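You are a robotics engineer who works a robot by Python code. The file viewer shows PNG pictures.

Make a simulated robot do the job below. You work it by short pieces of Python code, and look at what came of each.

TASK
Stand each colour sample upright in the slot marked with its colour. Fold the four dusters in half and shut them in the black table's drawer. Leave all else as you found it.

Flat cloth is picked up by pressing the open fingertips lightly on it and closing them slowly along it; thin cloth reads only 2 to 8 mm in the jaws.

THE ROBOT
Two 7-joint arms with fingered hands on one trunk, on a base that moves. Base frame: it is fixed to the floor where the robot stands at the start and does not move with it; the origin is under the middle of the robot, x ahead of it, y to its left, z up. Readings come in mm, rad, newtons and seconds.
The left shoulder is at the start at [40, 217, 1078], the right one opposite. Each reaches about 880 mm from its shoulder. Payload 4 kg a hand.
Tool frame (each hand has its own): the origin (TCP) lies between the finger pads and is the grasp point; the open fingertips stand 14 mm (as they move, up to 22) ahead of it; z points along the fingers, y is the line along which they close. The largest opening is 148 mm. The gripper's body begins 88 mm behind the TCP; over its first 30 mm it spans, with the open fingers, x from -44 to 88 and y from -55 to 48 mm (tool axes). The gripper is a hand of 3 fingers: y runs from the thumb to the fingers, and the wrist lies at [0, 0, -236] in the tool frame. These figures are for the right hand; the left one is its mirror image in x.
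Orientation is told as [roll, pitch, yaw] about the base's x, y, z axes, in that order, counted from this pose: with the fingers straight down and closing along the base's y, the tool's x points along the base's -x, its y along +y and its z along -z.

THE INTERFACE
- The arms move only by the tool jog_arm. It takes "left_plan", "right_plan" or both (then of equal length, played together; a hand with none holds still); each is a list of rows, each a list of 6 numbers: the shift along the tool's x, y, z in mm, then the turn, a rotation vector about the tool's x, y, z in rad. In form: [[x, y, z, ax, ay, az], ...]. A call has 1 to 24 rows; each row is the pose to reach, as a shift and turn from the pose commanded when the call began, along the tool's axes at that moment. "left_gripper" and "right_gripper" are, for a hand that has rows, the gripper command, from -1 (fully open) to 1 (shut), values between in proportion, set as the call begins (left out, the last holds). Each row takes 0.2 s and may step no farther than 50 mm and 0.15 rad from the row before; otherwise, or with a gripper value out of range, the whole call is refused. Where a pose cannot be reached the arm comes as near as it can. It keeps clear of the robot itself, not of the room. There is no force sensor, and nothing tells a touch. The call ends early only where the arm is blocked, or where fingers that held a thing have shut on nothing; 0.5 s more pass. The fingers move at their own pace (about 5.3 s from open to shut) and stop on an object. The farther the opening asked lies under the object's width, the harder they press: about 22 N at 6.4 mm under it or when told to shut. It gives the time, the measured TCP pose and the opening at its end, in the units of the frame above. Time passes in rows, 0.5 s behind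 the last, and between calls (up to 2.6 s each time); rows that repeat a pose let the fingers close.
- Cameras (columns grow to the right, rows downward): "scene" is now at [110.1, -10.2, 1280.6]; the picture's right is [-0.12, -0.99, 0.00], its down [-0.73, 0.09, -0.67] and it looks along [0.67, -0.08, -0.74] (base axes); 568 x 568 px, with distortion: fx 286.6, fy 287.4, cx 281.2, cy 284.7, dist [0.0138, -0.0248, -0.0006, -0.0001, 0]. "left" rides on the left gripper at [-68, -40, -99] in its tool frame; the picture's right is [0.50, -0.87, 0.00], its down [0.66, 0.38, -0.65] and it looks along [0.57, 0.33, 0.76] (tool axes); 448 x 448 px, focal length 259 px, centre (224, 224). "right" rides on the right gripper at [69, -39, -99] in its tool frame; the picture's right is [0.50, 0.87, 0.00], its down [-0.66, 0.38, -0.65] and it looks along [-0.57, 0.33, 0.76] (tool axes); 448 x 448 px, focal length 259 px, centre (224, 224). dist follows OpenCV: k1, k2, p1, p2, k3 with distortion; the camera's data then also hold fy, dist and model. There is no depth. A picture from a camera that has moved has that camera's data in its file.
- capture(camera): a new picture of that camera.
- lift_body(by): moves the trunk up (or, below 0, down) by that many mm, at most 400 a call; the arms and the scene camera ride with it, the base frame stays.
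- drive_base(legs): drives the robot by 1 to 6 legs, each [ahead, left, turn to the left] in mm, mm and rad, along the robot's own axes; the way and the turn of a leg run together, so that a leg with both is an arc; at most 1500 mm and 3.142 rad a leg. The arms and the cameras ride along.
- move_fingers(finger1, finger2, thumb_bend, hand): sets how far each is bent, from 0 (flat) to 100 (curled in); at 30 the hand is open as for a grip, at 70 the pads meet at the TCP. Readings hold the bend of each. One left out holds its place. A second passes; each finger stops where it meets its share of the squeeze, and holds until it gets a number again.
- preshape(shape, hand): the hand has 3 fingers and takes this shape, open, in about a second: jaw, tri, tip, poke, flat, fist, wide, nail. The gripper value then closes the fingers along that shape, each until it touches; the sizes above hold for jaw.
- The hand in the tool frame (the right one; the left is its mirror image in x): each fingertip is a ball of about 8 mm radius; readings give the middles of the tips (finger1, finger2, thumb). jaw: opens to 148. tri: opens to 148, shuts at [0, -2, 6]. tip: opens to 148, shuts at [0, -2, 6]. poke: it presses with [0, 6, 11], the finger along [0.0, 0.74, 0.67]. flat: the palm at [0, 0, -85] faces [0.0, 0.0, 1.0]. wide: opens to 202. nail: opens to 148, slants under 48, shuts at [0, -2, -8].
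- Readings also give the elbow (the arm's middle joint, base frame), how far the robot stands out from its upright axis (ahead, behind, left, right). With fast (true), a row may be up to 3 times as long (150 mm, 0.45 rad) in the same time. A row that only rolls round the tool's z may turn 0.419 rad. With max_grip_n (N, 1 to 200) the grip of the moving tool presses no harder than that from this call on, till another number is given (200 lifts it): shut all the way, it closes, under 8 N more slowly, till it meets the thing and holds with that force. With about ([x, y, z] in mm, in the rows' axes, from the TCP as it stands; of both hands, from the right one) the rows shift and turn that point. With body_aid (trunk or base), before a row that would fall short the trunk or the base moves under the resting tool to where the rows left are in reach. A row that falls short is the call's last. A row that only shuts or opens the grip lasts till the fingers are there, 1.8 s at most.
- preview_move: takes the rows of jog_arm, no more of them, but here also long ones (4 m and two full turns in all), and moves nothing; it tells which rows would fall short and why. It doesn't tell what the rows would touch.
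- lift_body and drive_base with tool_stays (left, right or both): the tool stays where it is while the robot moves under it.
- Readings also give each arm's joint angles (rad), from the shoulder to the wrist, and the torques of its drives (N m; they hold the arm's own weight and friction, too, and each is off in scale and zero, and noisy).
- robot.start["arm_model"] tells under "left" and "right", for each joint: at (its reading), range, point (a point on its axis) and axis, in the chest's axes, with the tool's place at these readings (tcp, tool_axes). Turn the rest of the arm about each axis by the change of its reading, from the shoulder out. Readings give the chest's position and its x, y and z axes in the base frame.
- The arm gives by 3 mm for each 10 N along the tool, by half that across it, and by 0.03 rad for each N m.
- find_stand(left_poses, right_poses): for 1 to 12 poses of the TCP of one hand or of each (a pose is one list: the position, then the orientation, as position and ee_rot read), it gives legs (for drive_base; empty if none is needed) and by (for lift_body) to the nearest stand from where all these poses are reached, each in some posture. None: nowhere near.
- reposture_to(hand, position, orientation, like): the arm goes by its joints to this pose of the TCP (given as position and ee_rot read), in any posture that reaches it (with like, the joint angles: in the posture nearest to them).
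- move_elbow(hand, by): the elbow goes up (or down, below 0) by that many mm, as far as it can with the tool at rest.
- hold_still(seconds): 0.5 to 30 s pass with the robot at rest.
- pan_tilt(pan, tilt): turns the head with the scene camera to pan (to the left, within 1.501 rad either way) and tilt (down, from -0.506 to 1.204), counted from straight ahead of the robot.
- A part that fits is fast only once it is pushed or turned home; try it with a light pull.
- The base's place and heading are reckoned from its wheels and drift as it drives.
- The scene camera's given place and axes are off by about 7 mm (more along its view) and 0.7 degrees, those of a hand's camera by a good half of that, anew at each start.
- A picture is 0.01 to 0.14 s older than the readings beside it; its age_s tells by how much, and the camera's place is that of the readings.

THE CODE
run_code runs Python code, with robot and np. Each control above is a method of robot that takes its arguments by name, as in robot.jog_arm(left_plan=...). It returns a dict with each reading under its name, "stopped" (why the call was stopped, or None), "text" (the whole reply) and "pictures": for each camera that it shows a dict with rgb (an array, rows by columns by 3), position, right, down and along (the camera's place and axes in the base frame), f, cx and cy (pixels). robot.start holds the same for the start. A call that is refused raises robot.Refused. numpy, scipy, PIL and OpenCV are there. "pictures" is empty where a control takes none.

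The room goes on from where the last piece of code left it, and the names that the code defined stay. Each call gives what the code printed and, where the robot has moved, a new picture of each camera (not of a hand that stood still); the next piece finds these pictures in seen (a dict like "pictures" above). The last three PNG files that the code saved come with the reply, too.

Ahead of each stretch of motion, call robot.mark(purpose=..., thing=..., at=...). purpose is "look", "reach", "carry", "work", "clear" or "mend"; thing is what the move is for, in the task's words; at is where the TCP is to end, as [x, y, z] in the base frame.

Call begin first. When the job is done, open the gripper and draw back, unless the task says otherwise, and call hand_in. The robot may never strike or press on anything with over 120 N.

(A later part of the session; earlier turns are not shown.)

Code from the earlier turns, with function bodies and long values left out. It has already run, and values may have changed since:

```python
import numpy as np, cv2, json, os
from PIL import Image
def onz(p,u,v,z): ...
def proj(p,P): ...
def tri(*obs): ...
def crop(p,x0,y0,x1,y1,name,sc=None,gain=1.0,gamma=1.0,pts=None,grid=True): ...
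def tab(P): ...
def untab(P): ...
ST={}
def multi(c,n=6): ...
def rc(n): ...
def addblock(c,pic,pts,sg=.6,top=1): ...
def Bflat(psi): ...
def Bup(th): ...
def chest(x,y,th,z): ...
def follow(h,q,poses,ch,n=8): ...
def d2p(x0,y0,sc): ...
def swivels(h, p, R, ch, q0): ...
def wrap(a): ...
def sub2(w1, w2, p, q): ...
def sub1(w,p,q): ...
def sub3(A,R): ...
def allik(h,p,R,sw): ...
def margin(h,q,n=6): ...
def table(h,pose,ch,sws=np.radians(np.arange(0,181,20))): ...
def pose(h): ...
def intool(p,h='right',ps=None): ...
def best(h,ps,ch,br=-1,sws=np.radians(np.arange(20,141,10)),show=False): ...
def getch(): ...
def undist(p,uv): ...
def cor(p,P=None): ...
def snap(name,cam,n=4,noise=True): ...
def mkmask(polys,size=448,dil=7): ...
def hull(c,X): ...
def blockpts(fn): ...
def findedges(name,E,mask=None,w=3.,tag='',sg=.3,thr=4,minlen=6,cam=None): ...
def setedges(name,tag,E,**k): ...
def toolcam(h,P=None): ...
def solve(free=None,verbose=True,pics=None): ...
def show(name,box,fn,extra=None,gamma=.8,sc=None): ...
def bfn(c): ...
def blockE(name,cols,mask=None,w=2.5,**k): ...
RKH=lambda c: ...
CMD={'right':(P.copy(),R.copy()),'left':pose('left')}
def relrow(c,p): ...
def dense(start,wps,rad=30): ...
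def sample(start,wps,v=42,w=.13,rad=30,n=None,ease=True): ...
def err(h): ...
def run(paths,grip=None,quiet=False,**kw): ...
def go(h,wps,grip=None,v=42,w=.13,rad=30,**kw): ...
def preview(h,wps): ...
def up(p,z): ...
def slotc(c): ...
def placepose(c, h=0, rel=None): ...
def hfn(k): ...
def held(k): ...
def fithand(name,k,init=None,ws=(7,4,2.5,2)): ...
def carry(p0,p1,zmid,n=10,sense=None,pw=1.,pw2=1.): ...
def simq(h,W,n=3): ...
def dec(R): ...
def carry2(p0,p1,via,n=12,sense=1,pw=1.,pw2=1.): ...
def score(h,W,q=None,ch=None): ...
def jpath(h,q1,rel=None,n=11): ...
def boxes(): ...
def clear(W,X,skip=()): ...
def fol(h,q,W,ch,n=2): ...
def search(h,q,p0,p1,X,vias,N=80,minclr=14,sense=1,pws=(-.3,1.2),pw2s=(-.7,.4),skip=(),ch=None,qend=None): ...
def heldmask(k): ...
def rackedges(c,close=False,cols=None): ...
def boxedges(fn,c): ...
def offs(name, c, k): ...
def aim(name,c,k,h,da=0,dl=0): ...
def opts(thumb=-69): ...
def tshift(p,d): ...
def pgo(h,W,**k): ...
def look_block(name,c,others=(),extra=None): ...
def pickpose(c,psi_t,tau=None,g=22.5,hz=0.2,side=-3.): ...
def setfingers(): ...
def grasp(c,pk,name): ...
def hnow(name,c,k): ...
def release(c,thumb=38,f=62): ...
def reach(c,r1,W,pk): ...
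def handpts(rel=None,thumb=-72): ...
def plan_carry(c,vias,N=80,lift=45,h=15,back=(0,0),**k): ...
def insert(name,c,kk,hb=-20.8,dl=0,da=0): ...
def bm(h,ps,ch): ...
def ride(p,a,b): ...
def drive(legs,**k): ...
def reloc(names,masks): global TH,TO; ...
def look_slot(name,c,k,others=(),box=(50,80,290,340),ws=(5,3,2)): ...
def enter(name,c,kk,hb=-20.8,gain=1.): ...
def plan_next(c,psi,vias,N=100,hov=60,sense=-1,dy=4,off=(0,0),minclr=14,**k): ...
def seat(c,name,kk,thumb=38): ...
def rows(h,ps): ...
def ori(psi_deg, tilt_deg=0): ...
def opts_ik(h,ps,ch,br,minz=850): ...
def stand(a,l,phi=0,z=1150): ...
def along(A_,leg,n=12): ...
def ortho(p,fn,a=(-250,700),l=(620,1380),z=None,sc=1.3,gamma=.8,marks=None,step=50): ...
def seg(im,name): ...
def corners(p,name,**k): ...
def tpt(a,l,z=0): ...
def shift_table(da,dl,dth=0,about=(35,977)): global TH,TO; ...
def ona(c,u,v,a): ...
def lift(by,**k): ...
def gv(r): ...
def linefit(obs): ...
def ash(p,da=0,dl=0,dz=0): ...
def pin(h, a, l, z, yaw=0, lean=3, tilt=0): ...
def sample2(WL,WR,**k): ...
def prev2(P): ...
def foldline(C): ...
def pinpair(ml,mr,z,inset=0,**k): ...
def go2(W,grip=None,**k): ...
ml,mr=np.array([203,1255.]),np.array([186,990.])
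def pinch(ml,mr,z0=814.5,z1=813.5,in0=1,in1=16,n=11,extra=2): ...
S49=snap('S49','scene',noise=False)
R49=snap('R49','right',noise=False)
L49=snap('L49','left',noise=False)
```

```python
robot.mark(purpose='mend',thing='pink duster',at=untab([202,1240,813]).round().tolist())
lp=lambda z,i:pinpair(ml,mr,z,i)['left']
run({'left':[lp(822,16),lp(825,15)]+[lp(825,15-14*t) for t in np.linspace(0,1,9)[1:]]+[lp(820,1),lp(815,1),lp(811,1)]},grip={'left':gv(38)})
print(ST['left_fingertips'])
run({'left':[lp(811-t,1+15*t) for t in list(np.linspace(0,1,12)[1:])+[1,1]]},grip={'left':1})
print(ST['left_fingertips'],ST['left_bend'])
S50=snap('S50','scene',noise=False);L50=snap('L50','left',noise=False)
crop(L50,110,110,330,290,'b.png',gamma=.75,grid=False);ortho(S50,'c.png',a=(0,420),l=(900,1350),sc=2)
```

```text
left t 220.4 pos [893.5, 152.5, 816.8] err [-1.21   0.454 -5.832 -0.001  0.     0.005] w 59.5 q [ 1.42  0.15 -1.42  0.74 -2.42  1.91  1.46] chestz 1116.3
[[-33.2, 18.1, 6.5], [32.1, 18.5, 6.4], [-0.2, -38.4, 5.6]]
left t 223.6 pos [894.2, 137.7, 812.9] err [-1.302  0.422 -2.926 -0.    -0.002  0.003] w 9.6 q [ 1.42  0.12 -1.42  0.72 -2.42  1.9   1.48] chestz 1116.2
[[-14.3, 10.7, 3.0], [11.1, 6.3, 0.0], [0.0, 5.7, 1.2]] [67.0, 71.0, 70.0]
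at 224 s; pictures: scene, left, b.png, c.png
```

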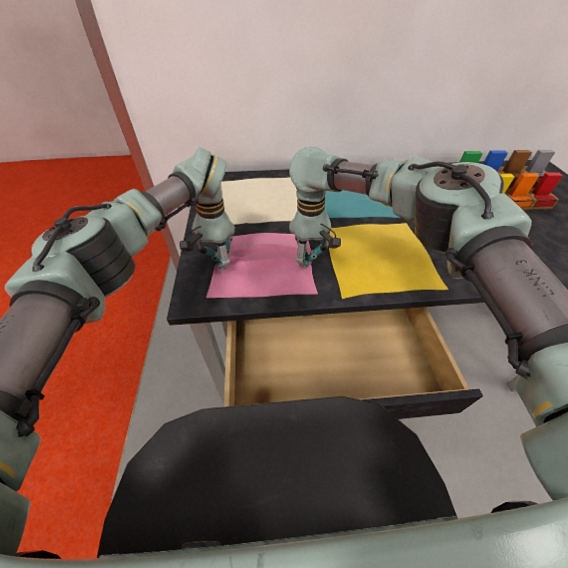

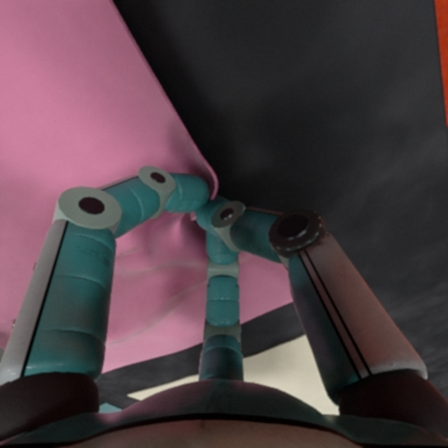

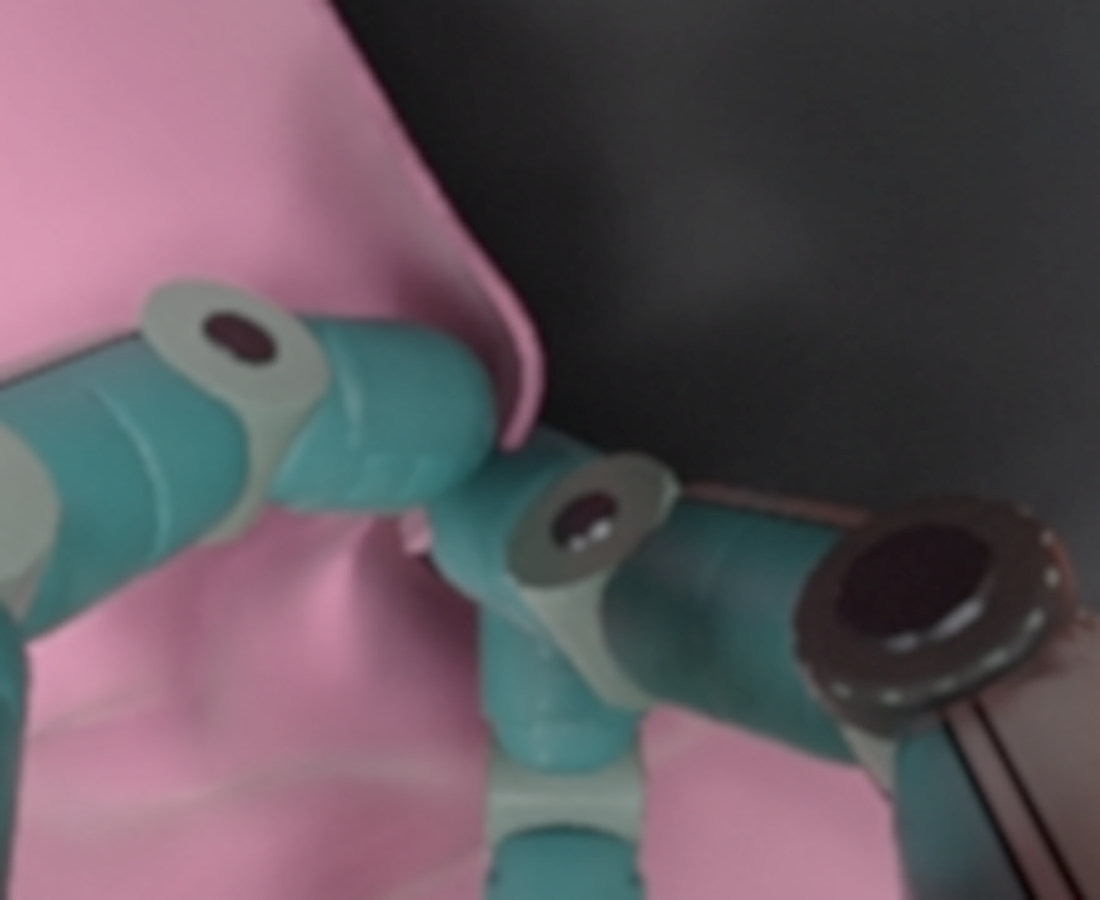

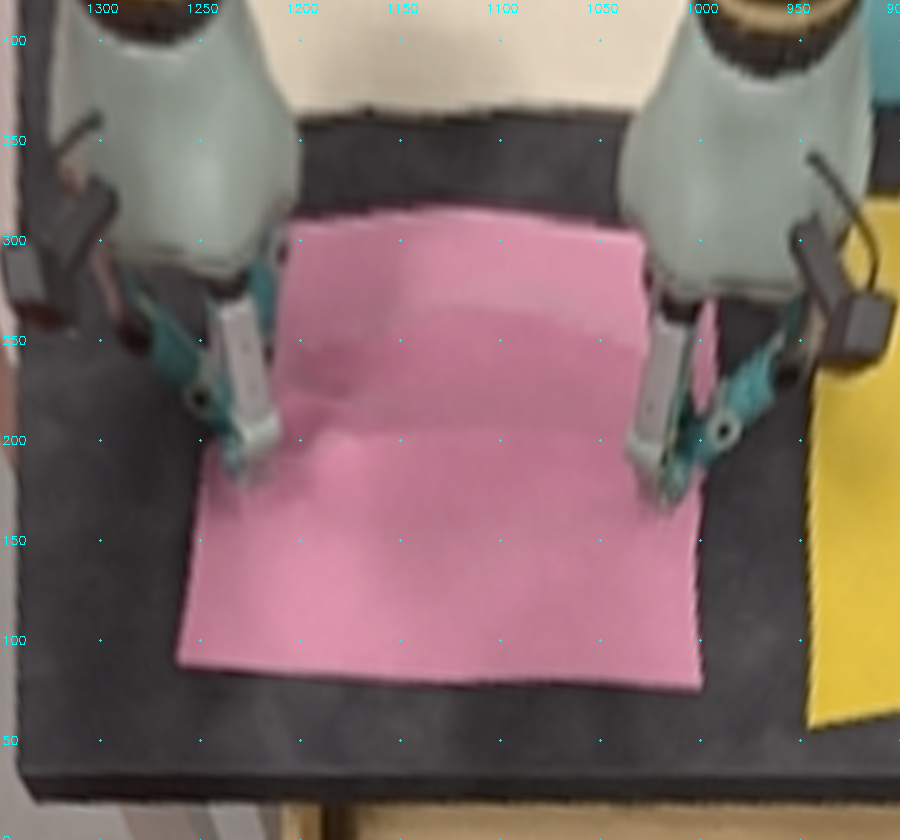

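```python
robot.mark(purpose='work',thing='pink duster',at=untab([180,1006,945]).round().tolist())
go2([pinpair(ml,mr,830,16),pinpair(ml-[10,0],mr-[10,0],945,16)],v=20,rad=10)
for h in CMD: print(h,ST[h+'_fingertips'],ST[h+'_bend'])
S51=snap('S51','scene',noise=False);crop(S51,160,170,370,330,'a.png',gamma=.8,grid=False)
```

```text
left t 226.8 pos [883.2, 136.6, 947.8] err [-2.365  0.298 -2.819 -0.     0.     0.001] w 7.4 q [ 1.66  0.17 -1.48  0.84 -2.36  2.14  1.43] chestz 1117.1
right t 226.8 pos [896.1, -97.9, 946.0] err [ 2.008 -1.805 -0.907 -0.01   0.     0.001] w 5.3 q [ 1.81  0.22 -1.88  0.98  2.46 -1.85 -0.21] chestz 1117.1
right [[13.0, 8.1, 3.1], [-8.5, 5.9, 3.3], [-0.1, 1.1, 2.9]] [67.0, 70.0, 70.0]
left [[-14.4, 9.1, 2.7], [10.9, 5.1, -0.3], [0.3, 6.8, 1.6]] [67.0, 70.0, 70.0]
at 229 s; pictures: scene, right, left, a.png
```

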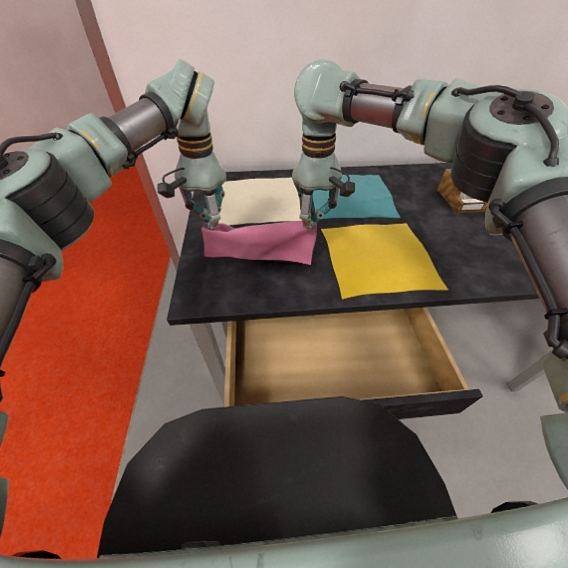

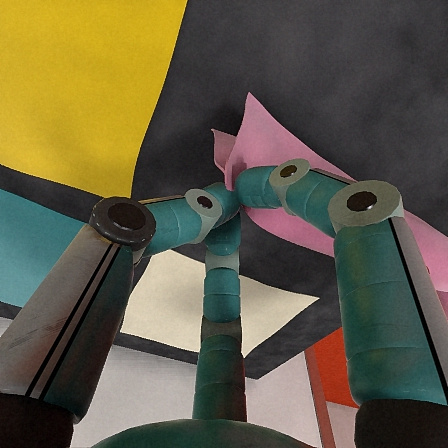

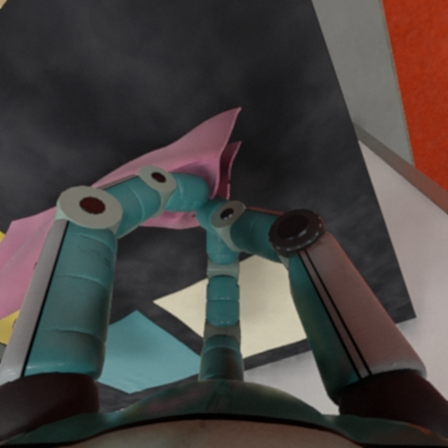

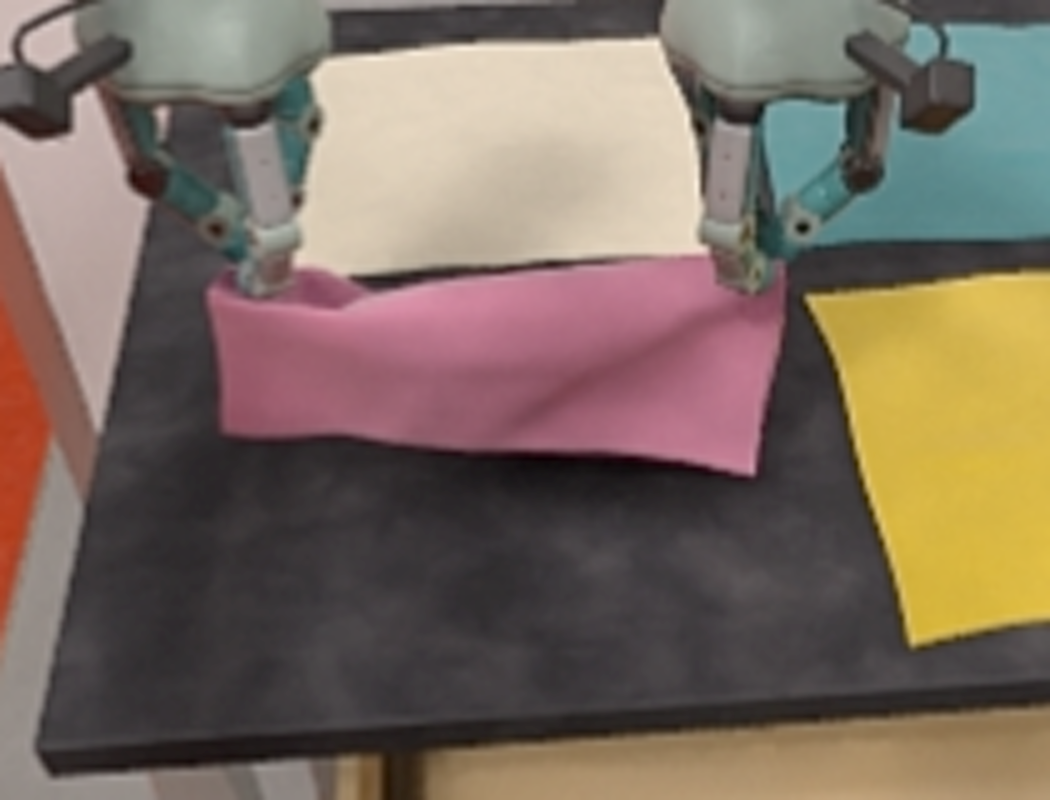

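```python
import inspect
print(ST.keys())
print(tab(pose('left')[0]),tab(pose('right')[0]))
```

```text
dict_keys(['stopped', 'time', 'left_position', 'left_ee_rot', 'left_grip_width', 'left_shape', 'left_bend', 'left_fingertips', 'left_joint angles', 'left_joint torques', 'left_elbow', 'right_position', 'right_ee_rot', 'right_grip_width', 'right_shape', 'right_bend', 'right_fingertips', 'right_joint angles', 'right_joint torques', 'right_elbow', 'trunk travel left (down, up)', 'robot x, y, heading', 'stands out', 'chest position', 'chest axes', 'head pan, tilt', "right joints allow a turn about the tool's z of", 'right hand out of reach, approached as far as the arm can', "left joints allow a turn about the tool's z of"])
[ 189.587 1238.74   947.8  ] [ 174.908 1004.344  946.   ]
at 229 s; pictures: none, as the robot has not moved
```

```python
S52=snap('S52','scene',noise=False)
crop(S52,60,120,460,520,'a.png',gamma=.8)
L52=multi('left',2);R52=multi('right',2)
Image.fromarray(np.hstack([cv2.resize(L52['rgb'],None,fx=1.5,fy=1.5),cv2.resize(R52['rgb'],None,fx=1.5,fy=1.5)])).save('b.png')
print(ST['left_fingertips'],ST['right_fingertips'],ST['left_grip_width'],ST['right_grip_width'],ST['trunk travel left (down, up)'])
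```

```text
[[-14.4, 9.1, 2.7], [10.9, 5.1, -0.3], [0.3, 6.8, 1.6]] [[13.0, 8.1, 3.1], [-8.5, 5.9, 3.3], [-0.1, 1.1, 2.9]] 7.4 5.3 [-288.0, 218.0]
at 229 s; pictures: a.png, b.png
```

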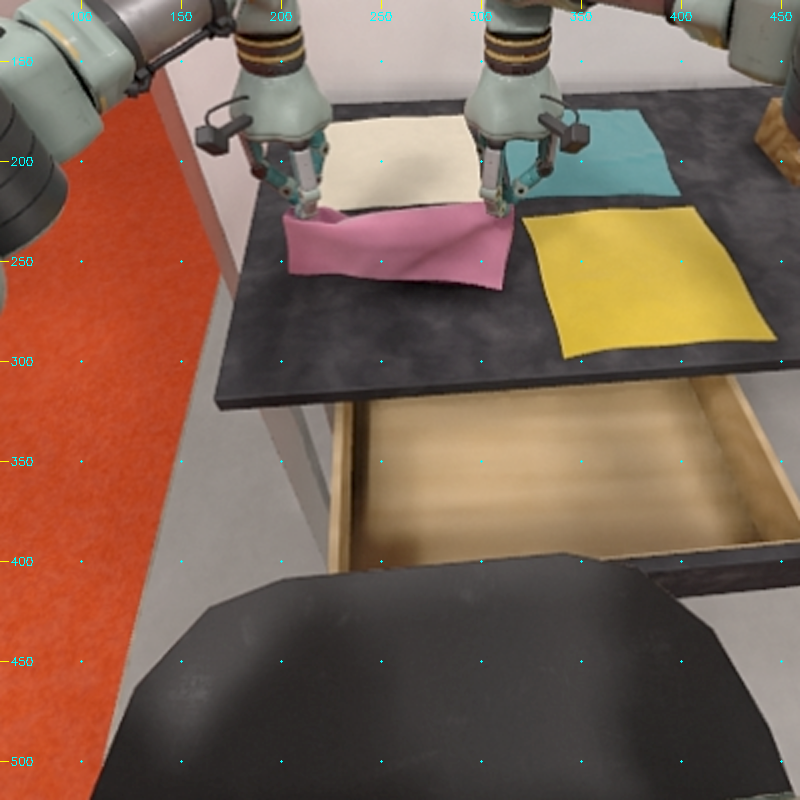

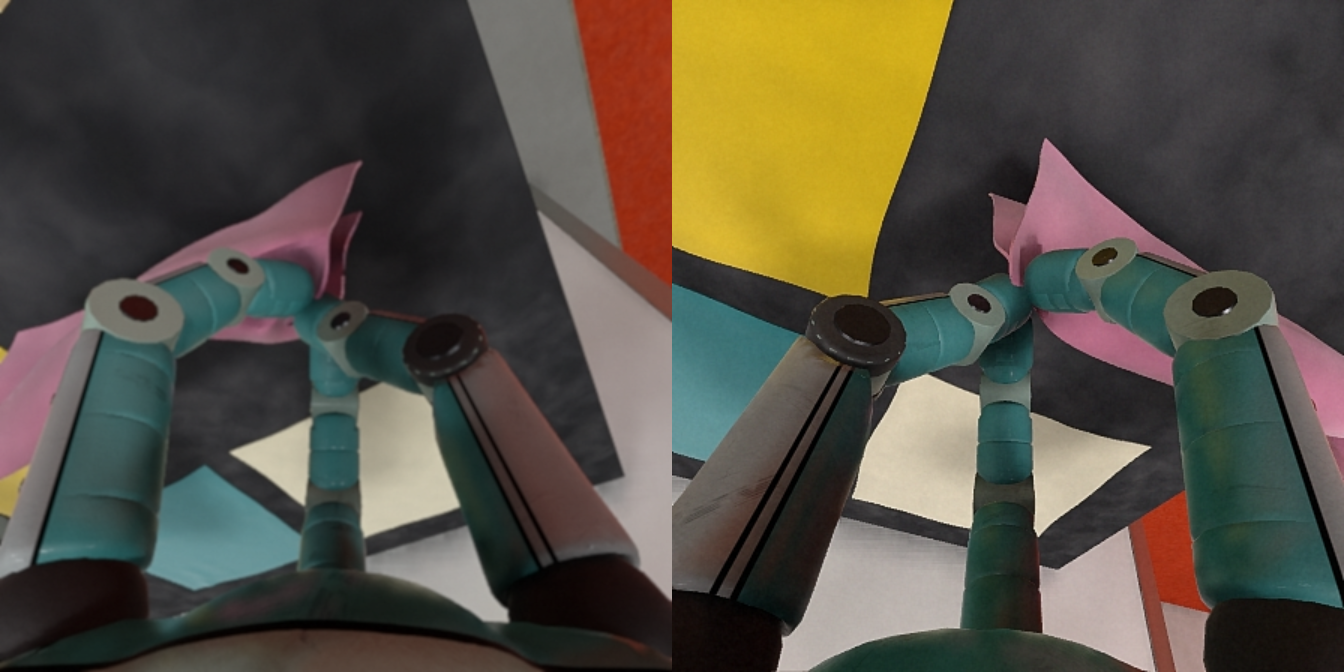

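```python
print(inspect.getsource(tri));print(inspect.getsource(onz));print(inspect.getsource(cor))
L52=snap('L52','left',noise=False);R52=snap('R52','right',noise=False)
def ray_(p,u):
    c=cor(p);P=onz(c,u,700.);d=P-c['position'];return c['position'],d/np.linalg.norm(d)
def tri2(obs):
    A=np.zeros((3,3));b=np.zeros(3)
    for p,u in obs:
        o,d=ray_(p,u);M=np.eye(3)-np.outer(d,d);A+=M;b+=M@o
    X=np.linalg.solve(A,b);return X,[np.round(proj(cor(p),X)-u,1) for p,u in obs]
for o in ([(S52,(310.6,264.6)),(R52,(248.3,92.5))],[(S52,(204,256)),(L52,(240,107))]):
    X,e=tri2(o);print(tab(X),e)
for p,u in ((R52,(212,129)),(L52,(240,141))):
    for z in (810,820,830): print(z,tab(onz(cor(p),u,z)))
```

```text
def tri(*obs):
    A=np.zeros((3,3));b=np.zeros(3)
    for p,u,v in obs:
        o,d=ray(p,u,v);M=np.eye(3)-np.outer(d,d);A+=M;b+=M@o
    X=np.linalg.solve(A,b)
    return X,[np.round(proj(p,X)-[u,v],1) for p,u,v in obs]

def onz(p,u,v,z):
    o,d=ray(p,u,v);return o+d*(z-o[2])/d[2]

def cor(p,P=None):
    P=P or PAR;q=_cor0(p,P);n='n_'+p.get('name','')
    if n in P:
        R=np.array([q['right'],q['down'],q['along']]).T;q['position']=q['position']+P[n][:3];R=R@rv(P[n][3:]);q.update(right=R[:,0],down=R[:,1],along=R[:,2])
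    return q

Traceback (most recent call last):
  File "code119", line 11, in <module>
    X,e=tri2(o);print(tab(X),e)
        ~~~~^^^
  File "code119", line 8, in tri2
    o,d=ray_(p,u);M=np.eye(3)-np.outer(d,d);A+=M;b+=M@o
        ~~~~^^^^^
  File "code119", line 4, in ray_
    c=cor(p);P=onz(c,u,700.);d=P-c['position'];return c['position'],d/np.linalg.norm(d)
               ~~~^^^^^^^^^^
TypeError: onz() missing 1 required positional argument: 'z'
at 229 s; pictures: none, as the robot has not moved
```

```python
for o in ([(cor(S52),310.6,264.6),(cor(R52),248.3,92.5)],[(cor(S52),204,256),(cor(L52),240,107)]):
    X,e=tri(*o);print(tab(X),e)
for p,u in ((R52,(212,129)),(L52,(240,141))):
    for z in (810,820,830): print(z,tab(onz(cor(p),*u,z)))
```

```text
[ 148.243 1007.507  829.207] [array([-0.3, -0.1]), array([-0.6, -0.9])]
[ 181.607 1265.516  846.94 ] [array([-0.4,  0.2]), array([-0.8,  1.3])]
810 [192.882 996.709 810.   ]
820 [189.314 995.925 820.   ]
830 [185.747 995.141 830.   ]
810 [ 217.401 1248.298  810.   ]
820 [ 213.498 1249.601  820.   ]
830 [ 209.595 1250.903  830.   ]
at 229 s; pictures: none, as the robot has not moved
```

```python
def pair(a,lc,z,half=116.8,yaw=0,tilt=0):
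    d=np.array([-np.sin(np.radians(yaw)),np.cos(np.radians(yaw))]);c=np.array([a,lc])
    return {'left':pin('left',*(c+d*half),z,yaw,tilt=tilt),'right':pin('right',*(c-d*half),z,yaw,tilt=tilt)}
print(np.linalg.norm(CMD['left'][0]-CMD['right'][0])/2)
lc=1022
W1=[pair(100,1070,958,yaw=-2),pair(0,lc,950,tilt=5),pair(5,lc,880,tilt=12),pair(22,lc,828,tilt=20)]
W2=[pair(12,lc,808,tilt=20),pair(-25,lc,792,tilt=16),pair(-65,lc,762,tilt=8),pair(-92,lc,725,tilt=2),pair(-102,lc,702,tilt=0)]
P=sample2([w['left'] for w in W1+W2],[w['right'] for w in W1+W2],v=30)
print(len(P['left']),prev2(P))
```

```text
116.77236158176896
19 True
at 229 s; pictures: scene
```

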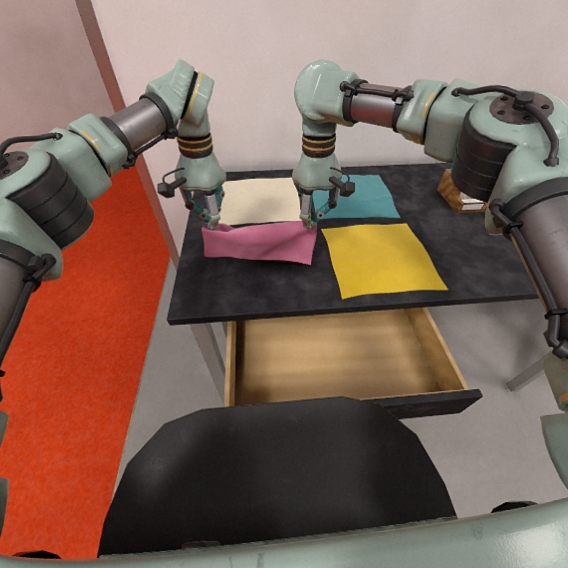

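```python
for h in P: print(h,score(h,P[h]))
robot.mark(purpose='carry',thing='pink duster',at=list(map(float,W1[-1]['left'][0])))
r=go2(W1,v=32,rad=40)
S53=snap('S53','scene',noise=False);L53=snap('L53','left',noise=False);R53=snap('R53','right',noise=False)
def show3(S,L,R,box=(150,200,450,450)):
    crop(S,*box,'a.png',gamma=.8)
    Image.fromarray((255*(np.hstack([cv2.resize(L['rgb'],None,fx=1.5,fy=1.5),cv2.resize(R['rgb'],None,fx=1.5,fy=1.5)])/255.)**.8).astype(np.uint8)).save('b.png')
show3(S53,L53,R53)
```

```text
left {'err': np.float64(0.1), 'q2max': np.float64(0.26), 'marg': np.float64(0.06), 'q6': (np.float64(1.98), np.float64(2.32)), 'end': array([ 1.1 ,  0.26, -1.63,  1.94, -2.71,  1.98,  2.61]), 'elbz': 952}
right {'err': np.float64(0.1), 'q2max': np.float64(0.81), 'marg': np.float64(0.25), 'q6': (np.float64(-1.84), np.float64(-1.42)), 'end': array([ 1.43,  0.77, -2.08,  2.18,  1.51, -1.42,  0.37]), 'elbz': 1064}
left t 232.4 pos [726.8, 16.6, 830.5] err [-0.838  0.742 -3.009 -0.     0.002 -0.003] w 7.4 q [ 1.42  0.26 -1.6   1.96 -2.76  2.03  2.59] chestz 1116.1
right t 232.4 pos [754.5, -215.2, 826.3] err [ 1.959 -0.689  1.134 -0.012  0.002  0.002] w 5.3 q [ 1.7   0.81 -1.99  2.19  1.51 -1.49  0.37] chestz 1116.1
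at 233 s; pictures: scene, right, left, a.png, b.png
```

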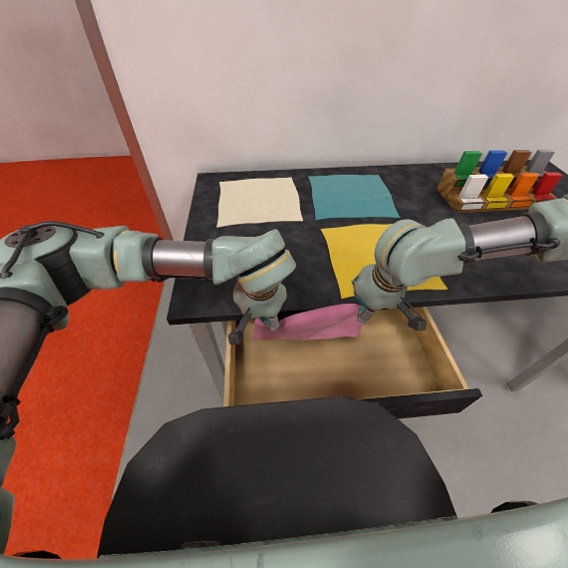

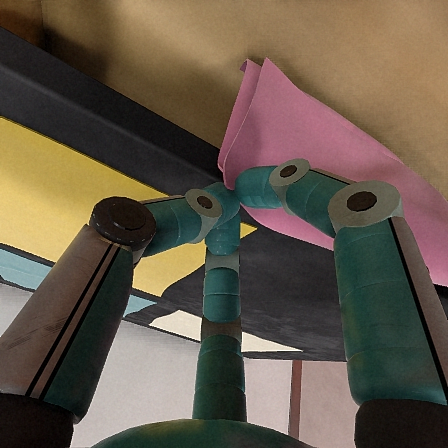

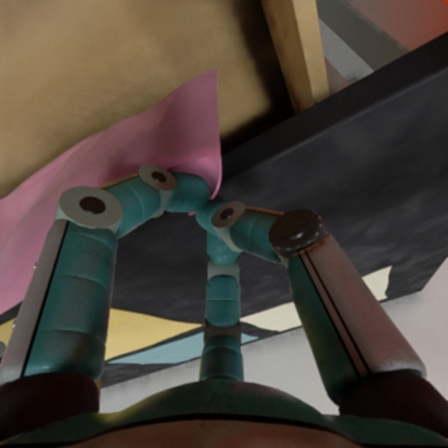

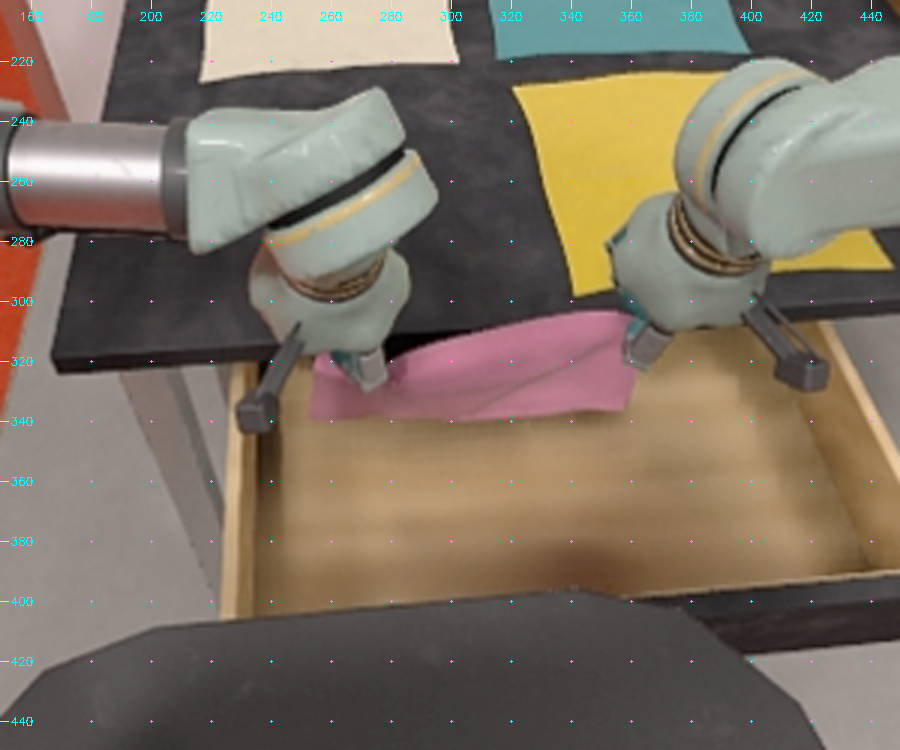

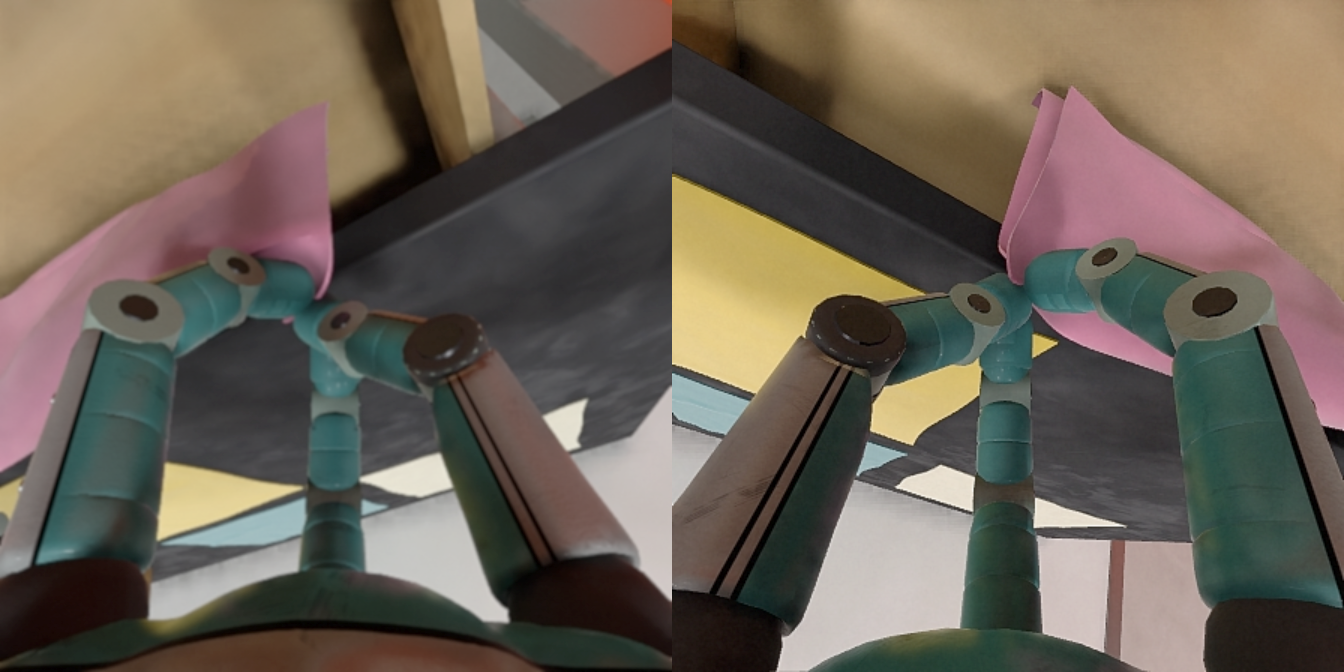

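```python
for o in ([(cor(S53),357.5,336),(cor(R53),266.5,57)],[(cor(S53),252.5,338.5),(cor(L53),218,68)]):
    X,e=tri(*o);print(tab(X),e)
print(tab(onz(cor(R53),245,59,705)))
W2=[pair(14,lc,806,tilt=20),pair(-22,lc,790,tilt=17),pair(-62,lc,760,tilt=10),pair(-88,lc,725,tilt=3),pair(-100,lc,703,tilt=0)]
P=sample2([w['left'] for w in W2],[w['right'] for w in W2],v=18)
print(len(P['left']),prev2(P))
for h in P: print(h,score(h,P[h]))
```

```text
[  6.139 903.077 712.898] [array([0. , 0.1]), array([-0.1,  0.5])]
[  35.235 1161.616  689.98 ] [array([-0.1,  0.3]), array([0.1, 1.2])]
[ 18.348 892.56  705.   ]
12 True
left {'err': np.float64(0.0), 'q2max': np.float64(0.26), 'marg': np.float64(0.07), 'q6': (np.float64(1.96), np.float64(2.03)), 'end': array([ 1.12,  0.26, -1.64,  1.94, -2.69,  1.96,  2.62]), 'elbz': 957}
right {'err': np.float64(0.0), 'q2max': np.float64(0.8), 'marg': np.float64(0.25), 'q6': (np.float64(-1.5), np.float64(-1.41)), 'end': array([ 1.45,  0.76, -2.1 ,  2.17,  1.52, -1.41,  0.36]), 'elbz': 1067}
at 233 s; pictures: scene
```

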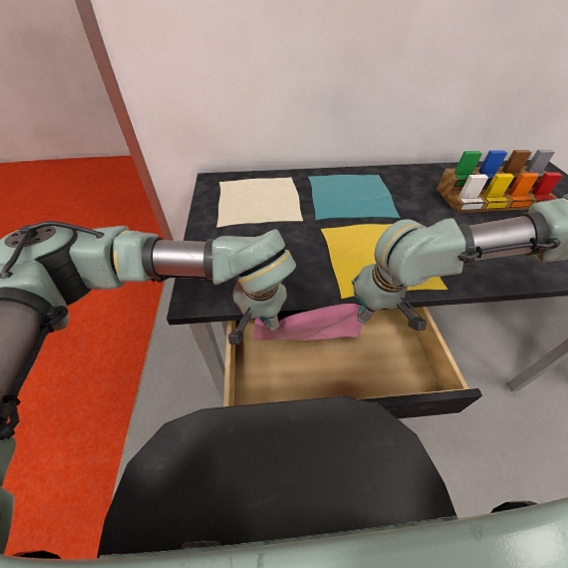

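```python
robot.mark(purpose='carry',thing='pink duster',at=list(map(float,W2[-1]['left'][0])))
r=run(P)
S54=snap('S54','scene',noise=False);L54=snap('L54','left',noise=False);R54=snap('R54','right',noise=False)
show3(S54,L54,R54)
print(tab(pose('left')[0]),tab(pose('right')[0]))
```

```text
left t 235.5 pos [605.0, 3.2, 705.6] err [-2.333 -0.208 -2.593  0.004  0.002 -0.001] w 7.4 q [ 1.12  0.26 -1.64  1.96 -2.7   1.99  2.64] chestz 1116.2
right t 235.5 pos [633.9, -227.6, 702.8] err [ 0.688  1.084  0.143 -0.008 -0.005 -0.001] w 5.3 q [ 1.44  0.78 -2.09  2.19  1.5  -1.41  0.38] chestz 1116.2
[-102.333 1138.872  705.6  ] [-100.688  906.275  702.8  ]
at 235 s; pictures: scene, right, left, a.png, b.png
```

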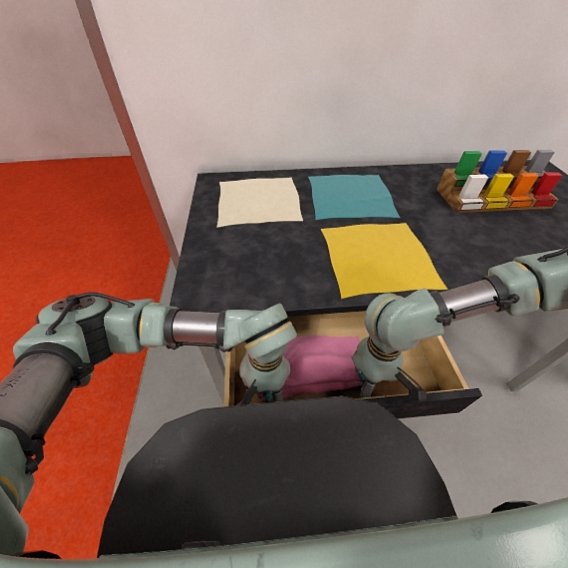

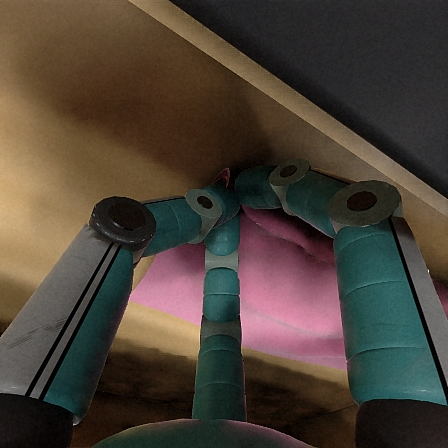

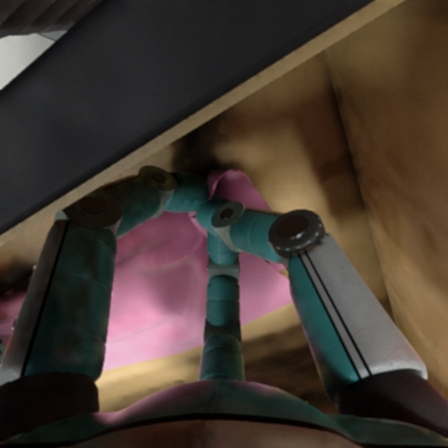

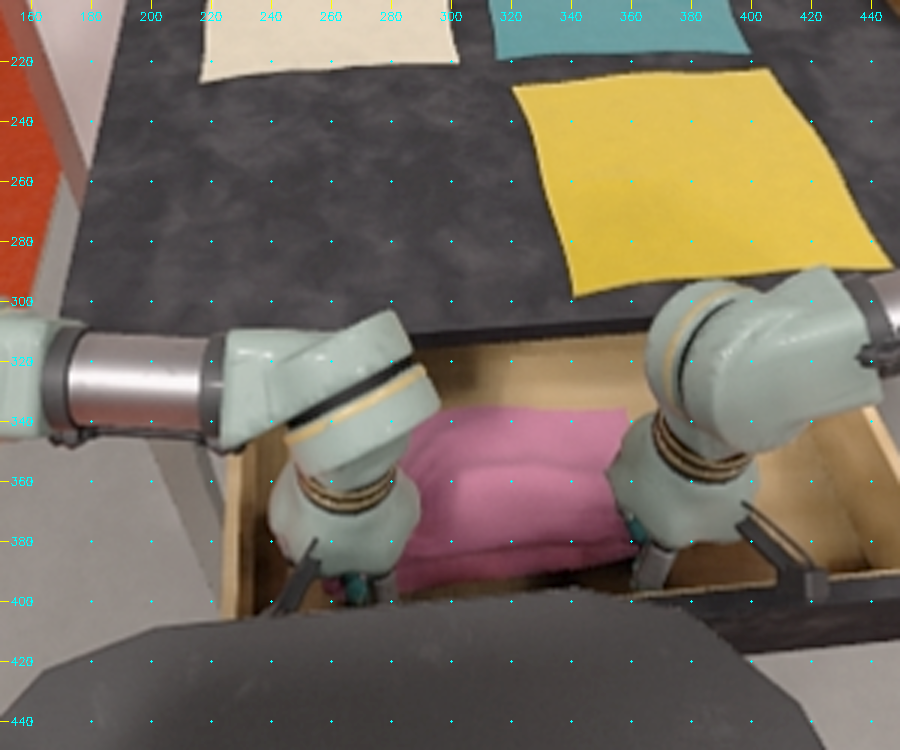

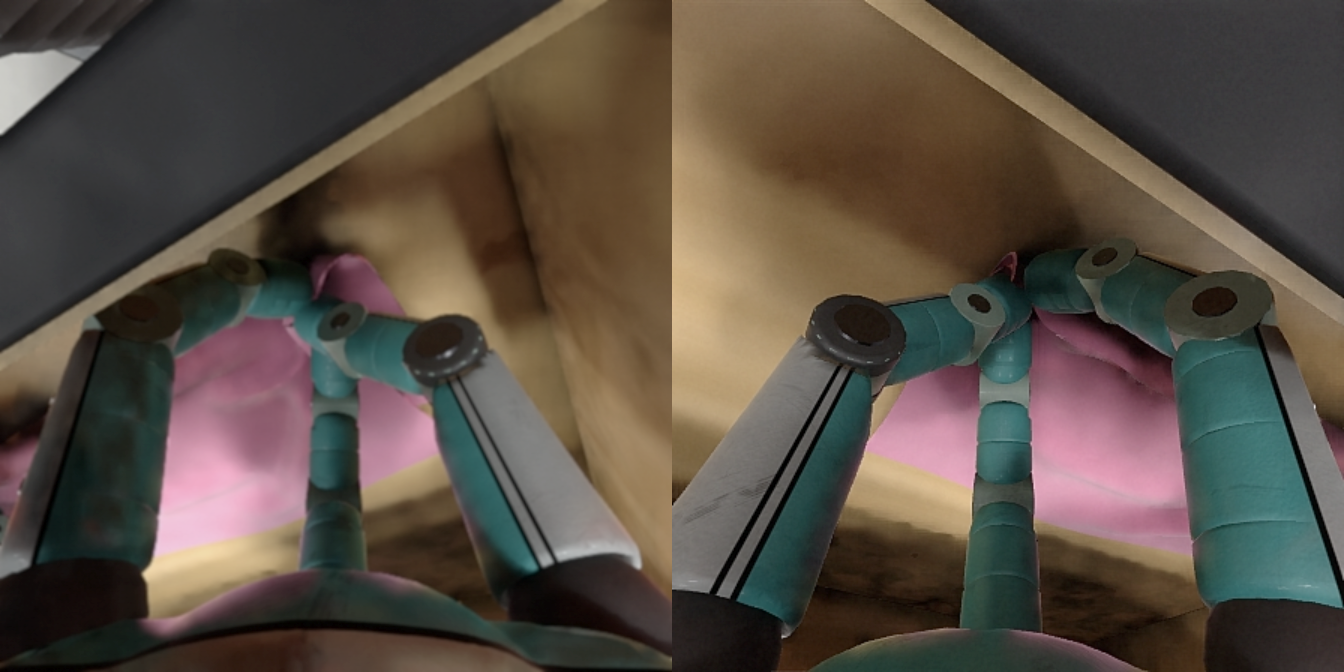

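```python
for u in [(358,336.5),(300,335.5),(320,354),(345,356),(320,384),(310,393),(340,388)]:
    print(u,tab(onz(cor(S54),*u,688)).round())
print('R');
for u in [(131,300),(265,350),(343,369)]: print(u,tab(onz(cor(R54),*u,686)).round())
print('L');
for u in [(106,370),(200,346),(290,304)]: print(u,tab(onz(cor(L54),*u,686)).round())
Rm=multi('right',6);crop(Rm,110,150,380,400,'a.png',gamma=.8,grid=False)
Sm=multi('scene',6);crop(Sm,270,320,380,410,'b.png',gamma=1,grid=False,gain=1.15)
```

```text
(358, 336.5) [ 19. 893. 688.]
(300, 335.5) [  35. 1040.  688.]
(320, 354) [-21. 999. 688.]
(345, 356) [-31. 939. 688.]
(320, 384) [ -94. 1012.  688.]
(310, 393) [-112. 1037.  688.]
(340, 388) [-107.  969.  688.]
R
(131, 300) [ 27. 896. 686.]
(265, 350) [  35. 1031.  686.]
(343, 369) [  24. 1121.  686.]
L
(106, 370) [ 24. 926. 686.]
(200, 346) [  38. 1035.  686.]
(290, 304) [  20. 1134.  686.]
at 235 s; pictures: a.png, b.png
```

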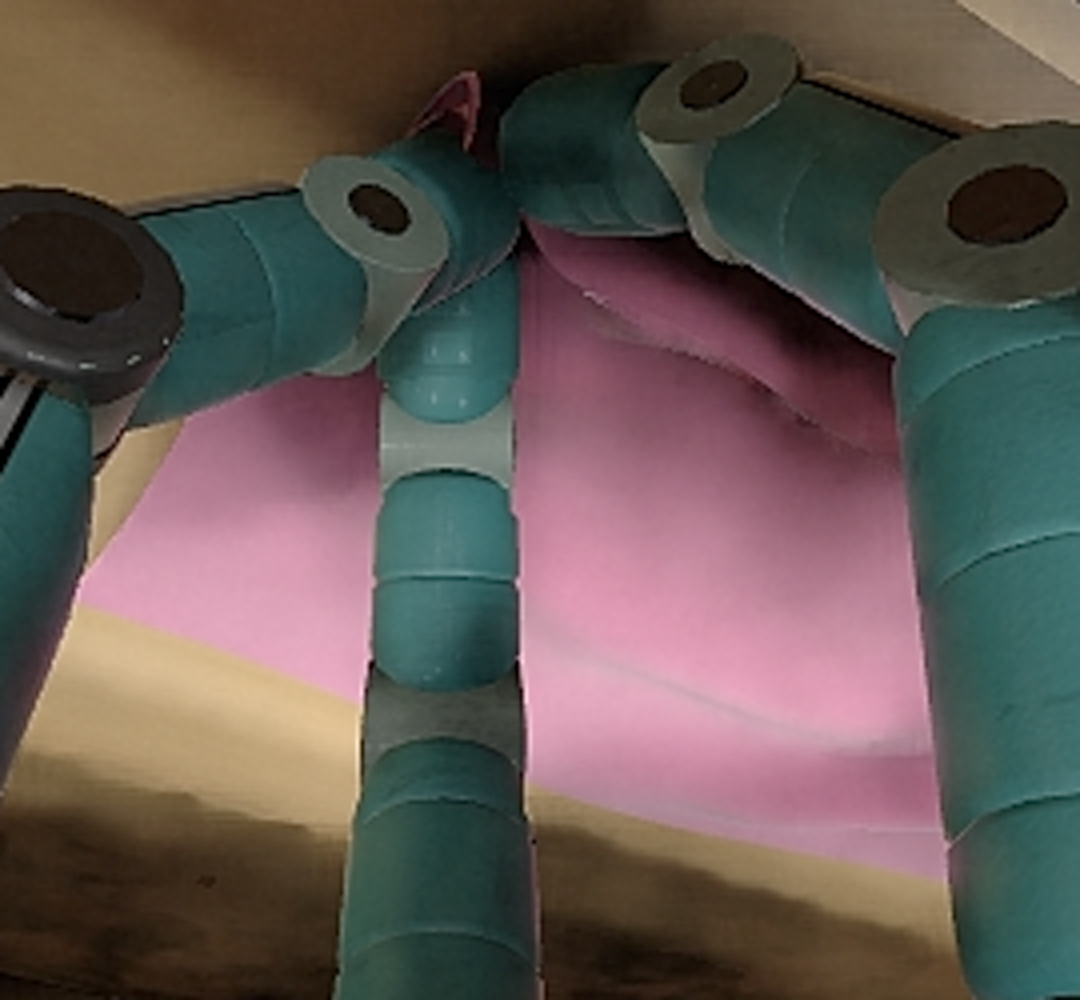

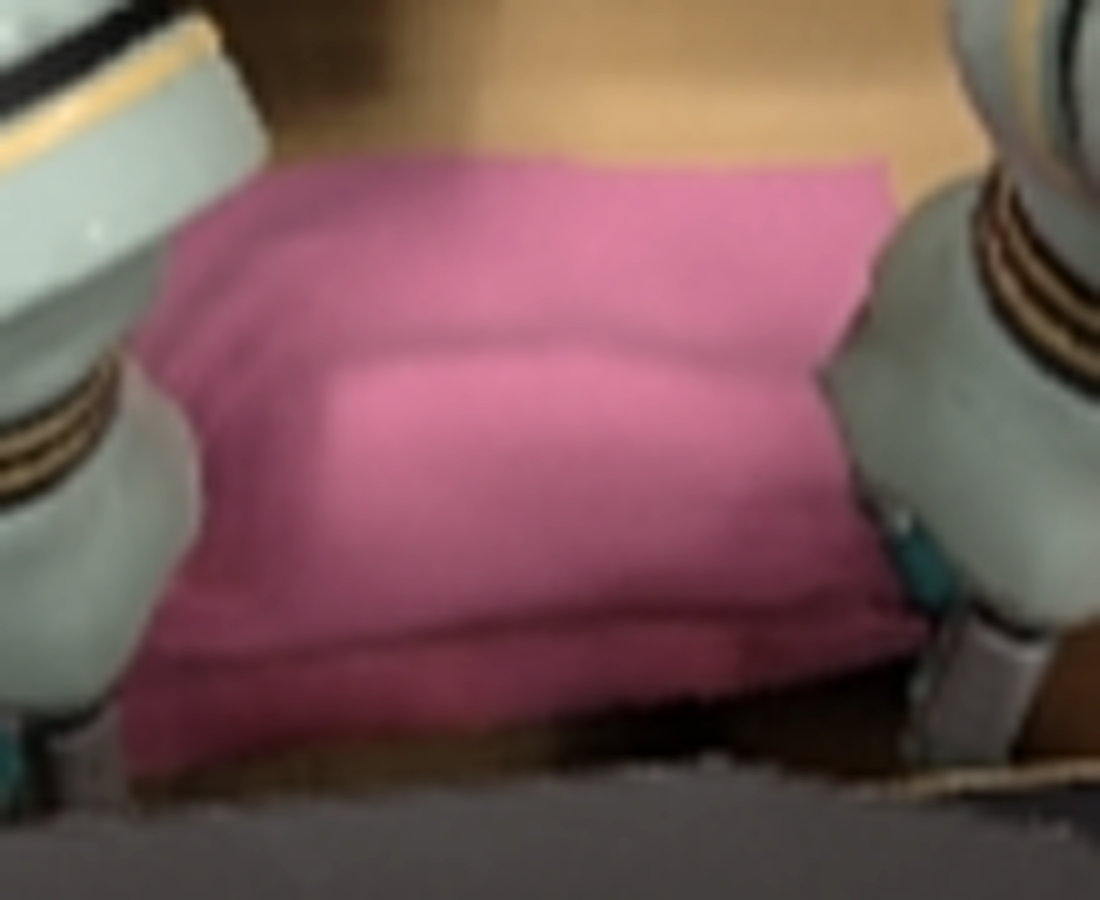

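```python
Lm=multi('left',6);crop(Lm,90,150,330,400,'a.png',gamma=.8,grid=True)
cs=[(270+x/10,320+y/10) for x,y in[(330,360),(450,345),(560,340),(700,360),(800,372)]]
cr=[(110+x/4,150+y/4) for x,y in[(540,640),(660,690),(800,740),(920,748)]]
for z in (688,696,704,712):
    print(z,'scene',[tab(onz(cor(S54),*u,z)).round()[:2].tolist() for u in cs])
    print(z,'right',[tab(onz(cor(R54),*u,z)).round()[:2].tolist() for u in cr])
for p,n in((S54,'o1.png'),(R54,'o2.png'),(L54,'o3.png')): ortho(p,n,a=(-170,90),l=(850,1220),z=692,sc=2.2,step=50)
Image.fromarray(np.vstack([np.array(Image.open(n)) for n in('o1.png','o2.png','o3.png')])).save('b.png')
Image.open('a.png').save('c.png')
```

```text
688 scene [[-22.0, 1041.0], [-21.0, 1011.0], [-22.0, 984.0], [-30.0, 951.0], [-35.0, 928.0]]
688 right [[-14.0, 976.0], [-12.0, 1006.0], [-13.0, 1043.0], [-25.0, 1066.0]]
696 scene [[-26.0, 1042.0], [-25.0, 1012.0], [-26.0, 986.0], [-34.0, 953.0], [-39.0, 930.0]]
696 right [[-25.0, 969.0], [-23.0, 997.0], [-24.0, 1031.0], [-35.0, 1052.0]]
704 scene [[-30.0, 1043.0], [-29.0, 1014.0], [-30.0, 987.0], [-38.0, 955.0], [-43.0, 933.0]]
704 right [[-36.0, 962.0], [-34.0, 988.0], [-35.0, 1019.0], [-45.0, 1038.0]]
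712 scene [[-35.0, 1044.0], [-33.0, 1015.0], [-34.0, 989.0], [-42.0, 958.0], [-47.0, 935.0]]
712 right [[-46.0, 955.0], [-45.0, 978.0], [-45.0, 1007.0], [-55.0, 1025.0]]
at 235 s; pictures: o3.png, b.png, c.png
```

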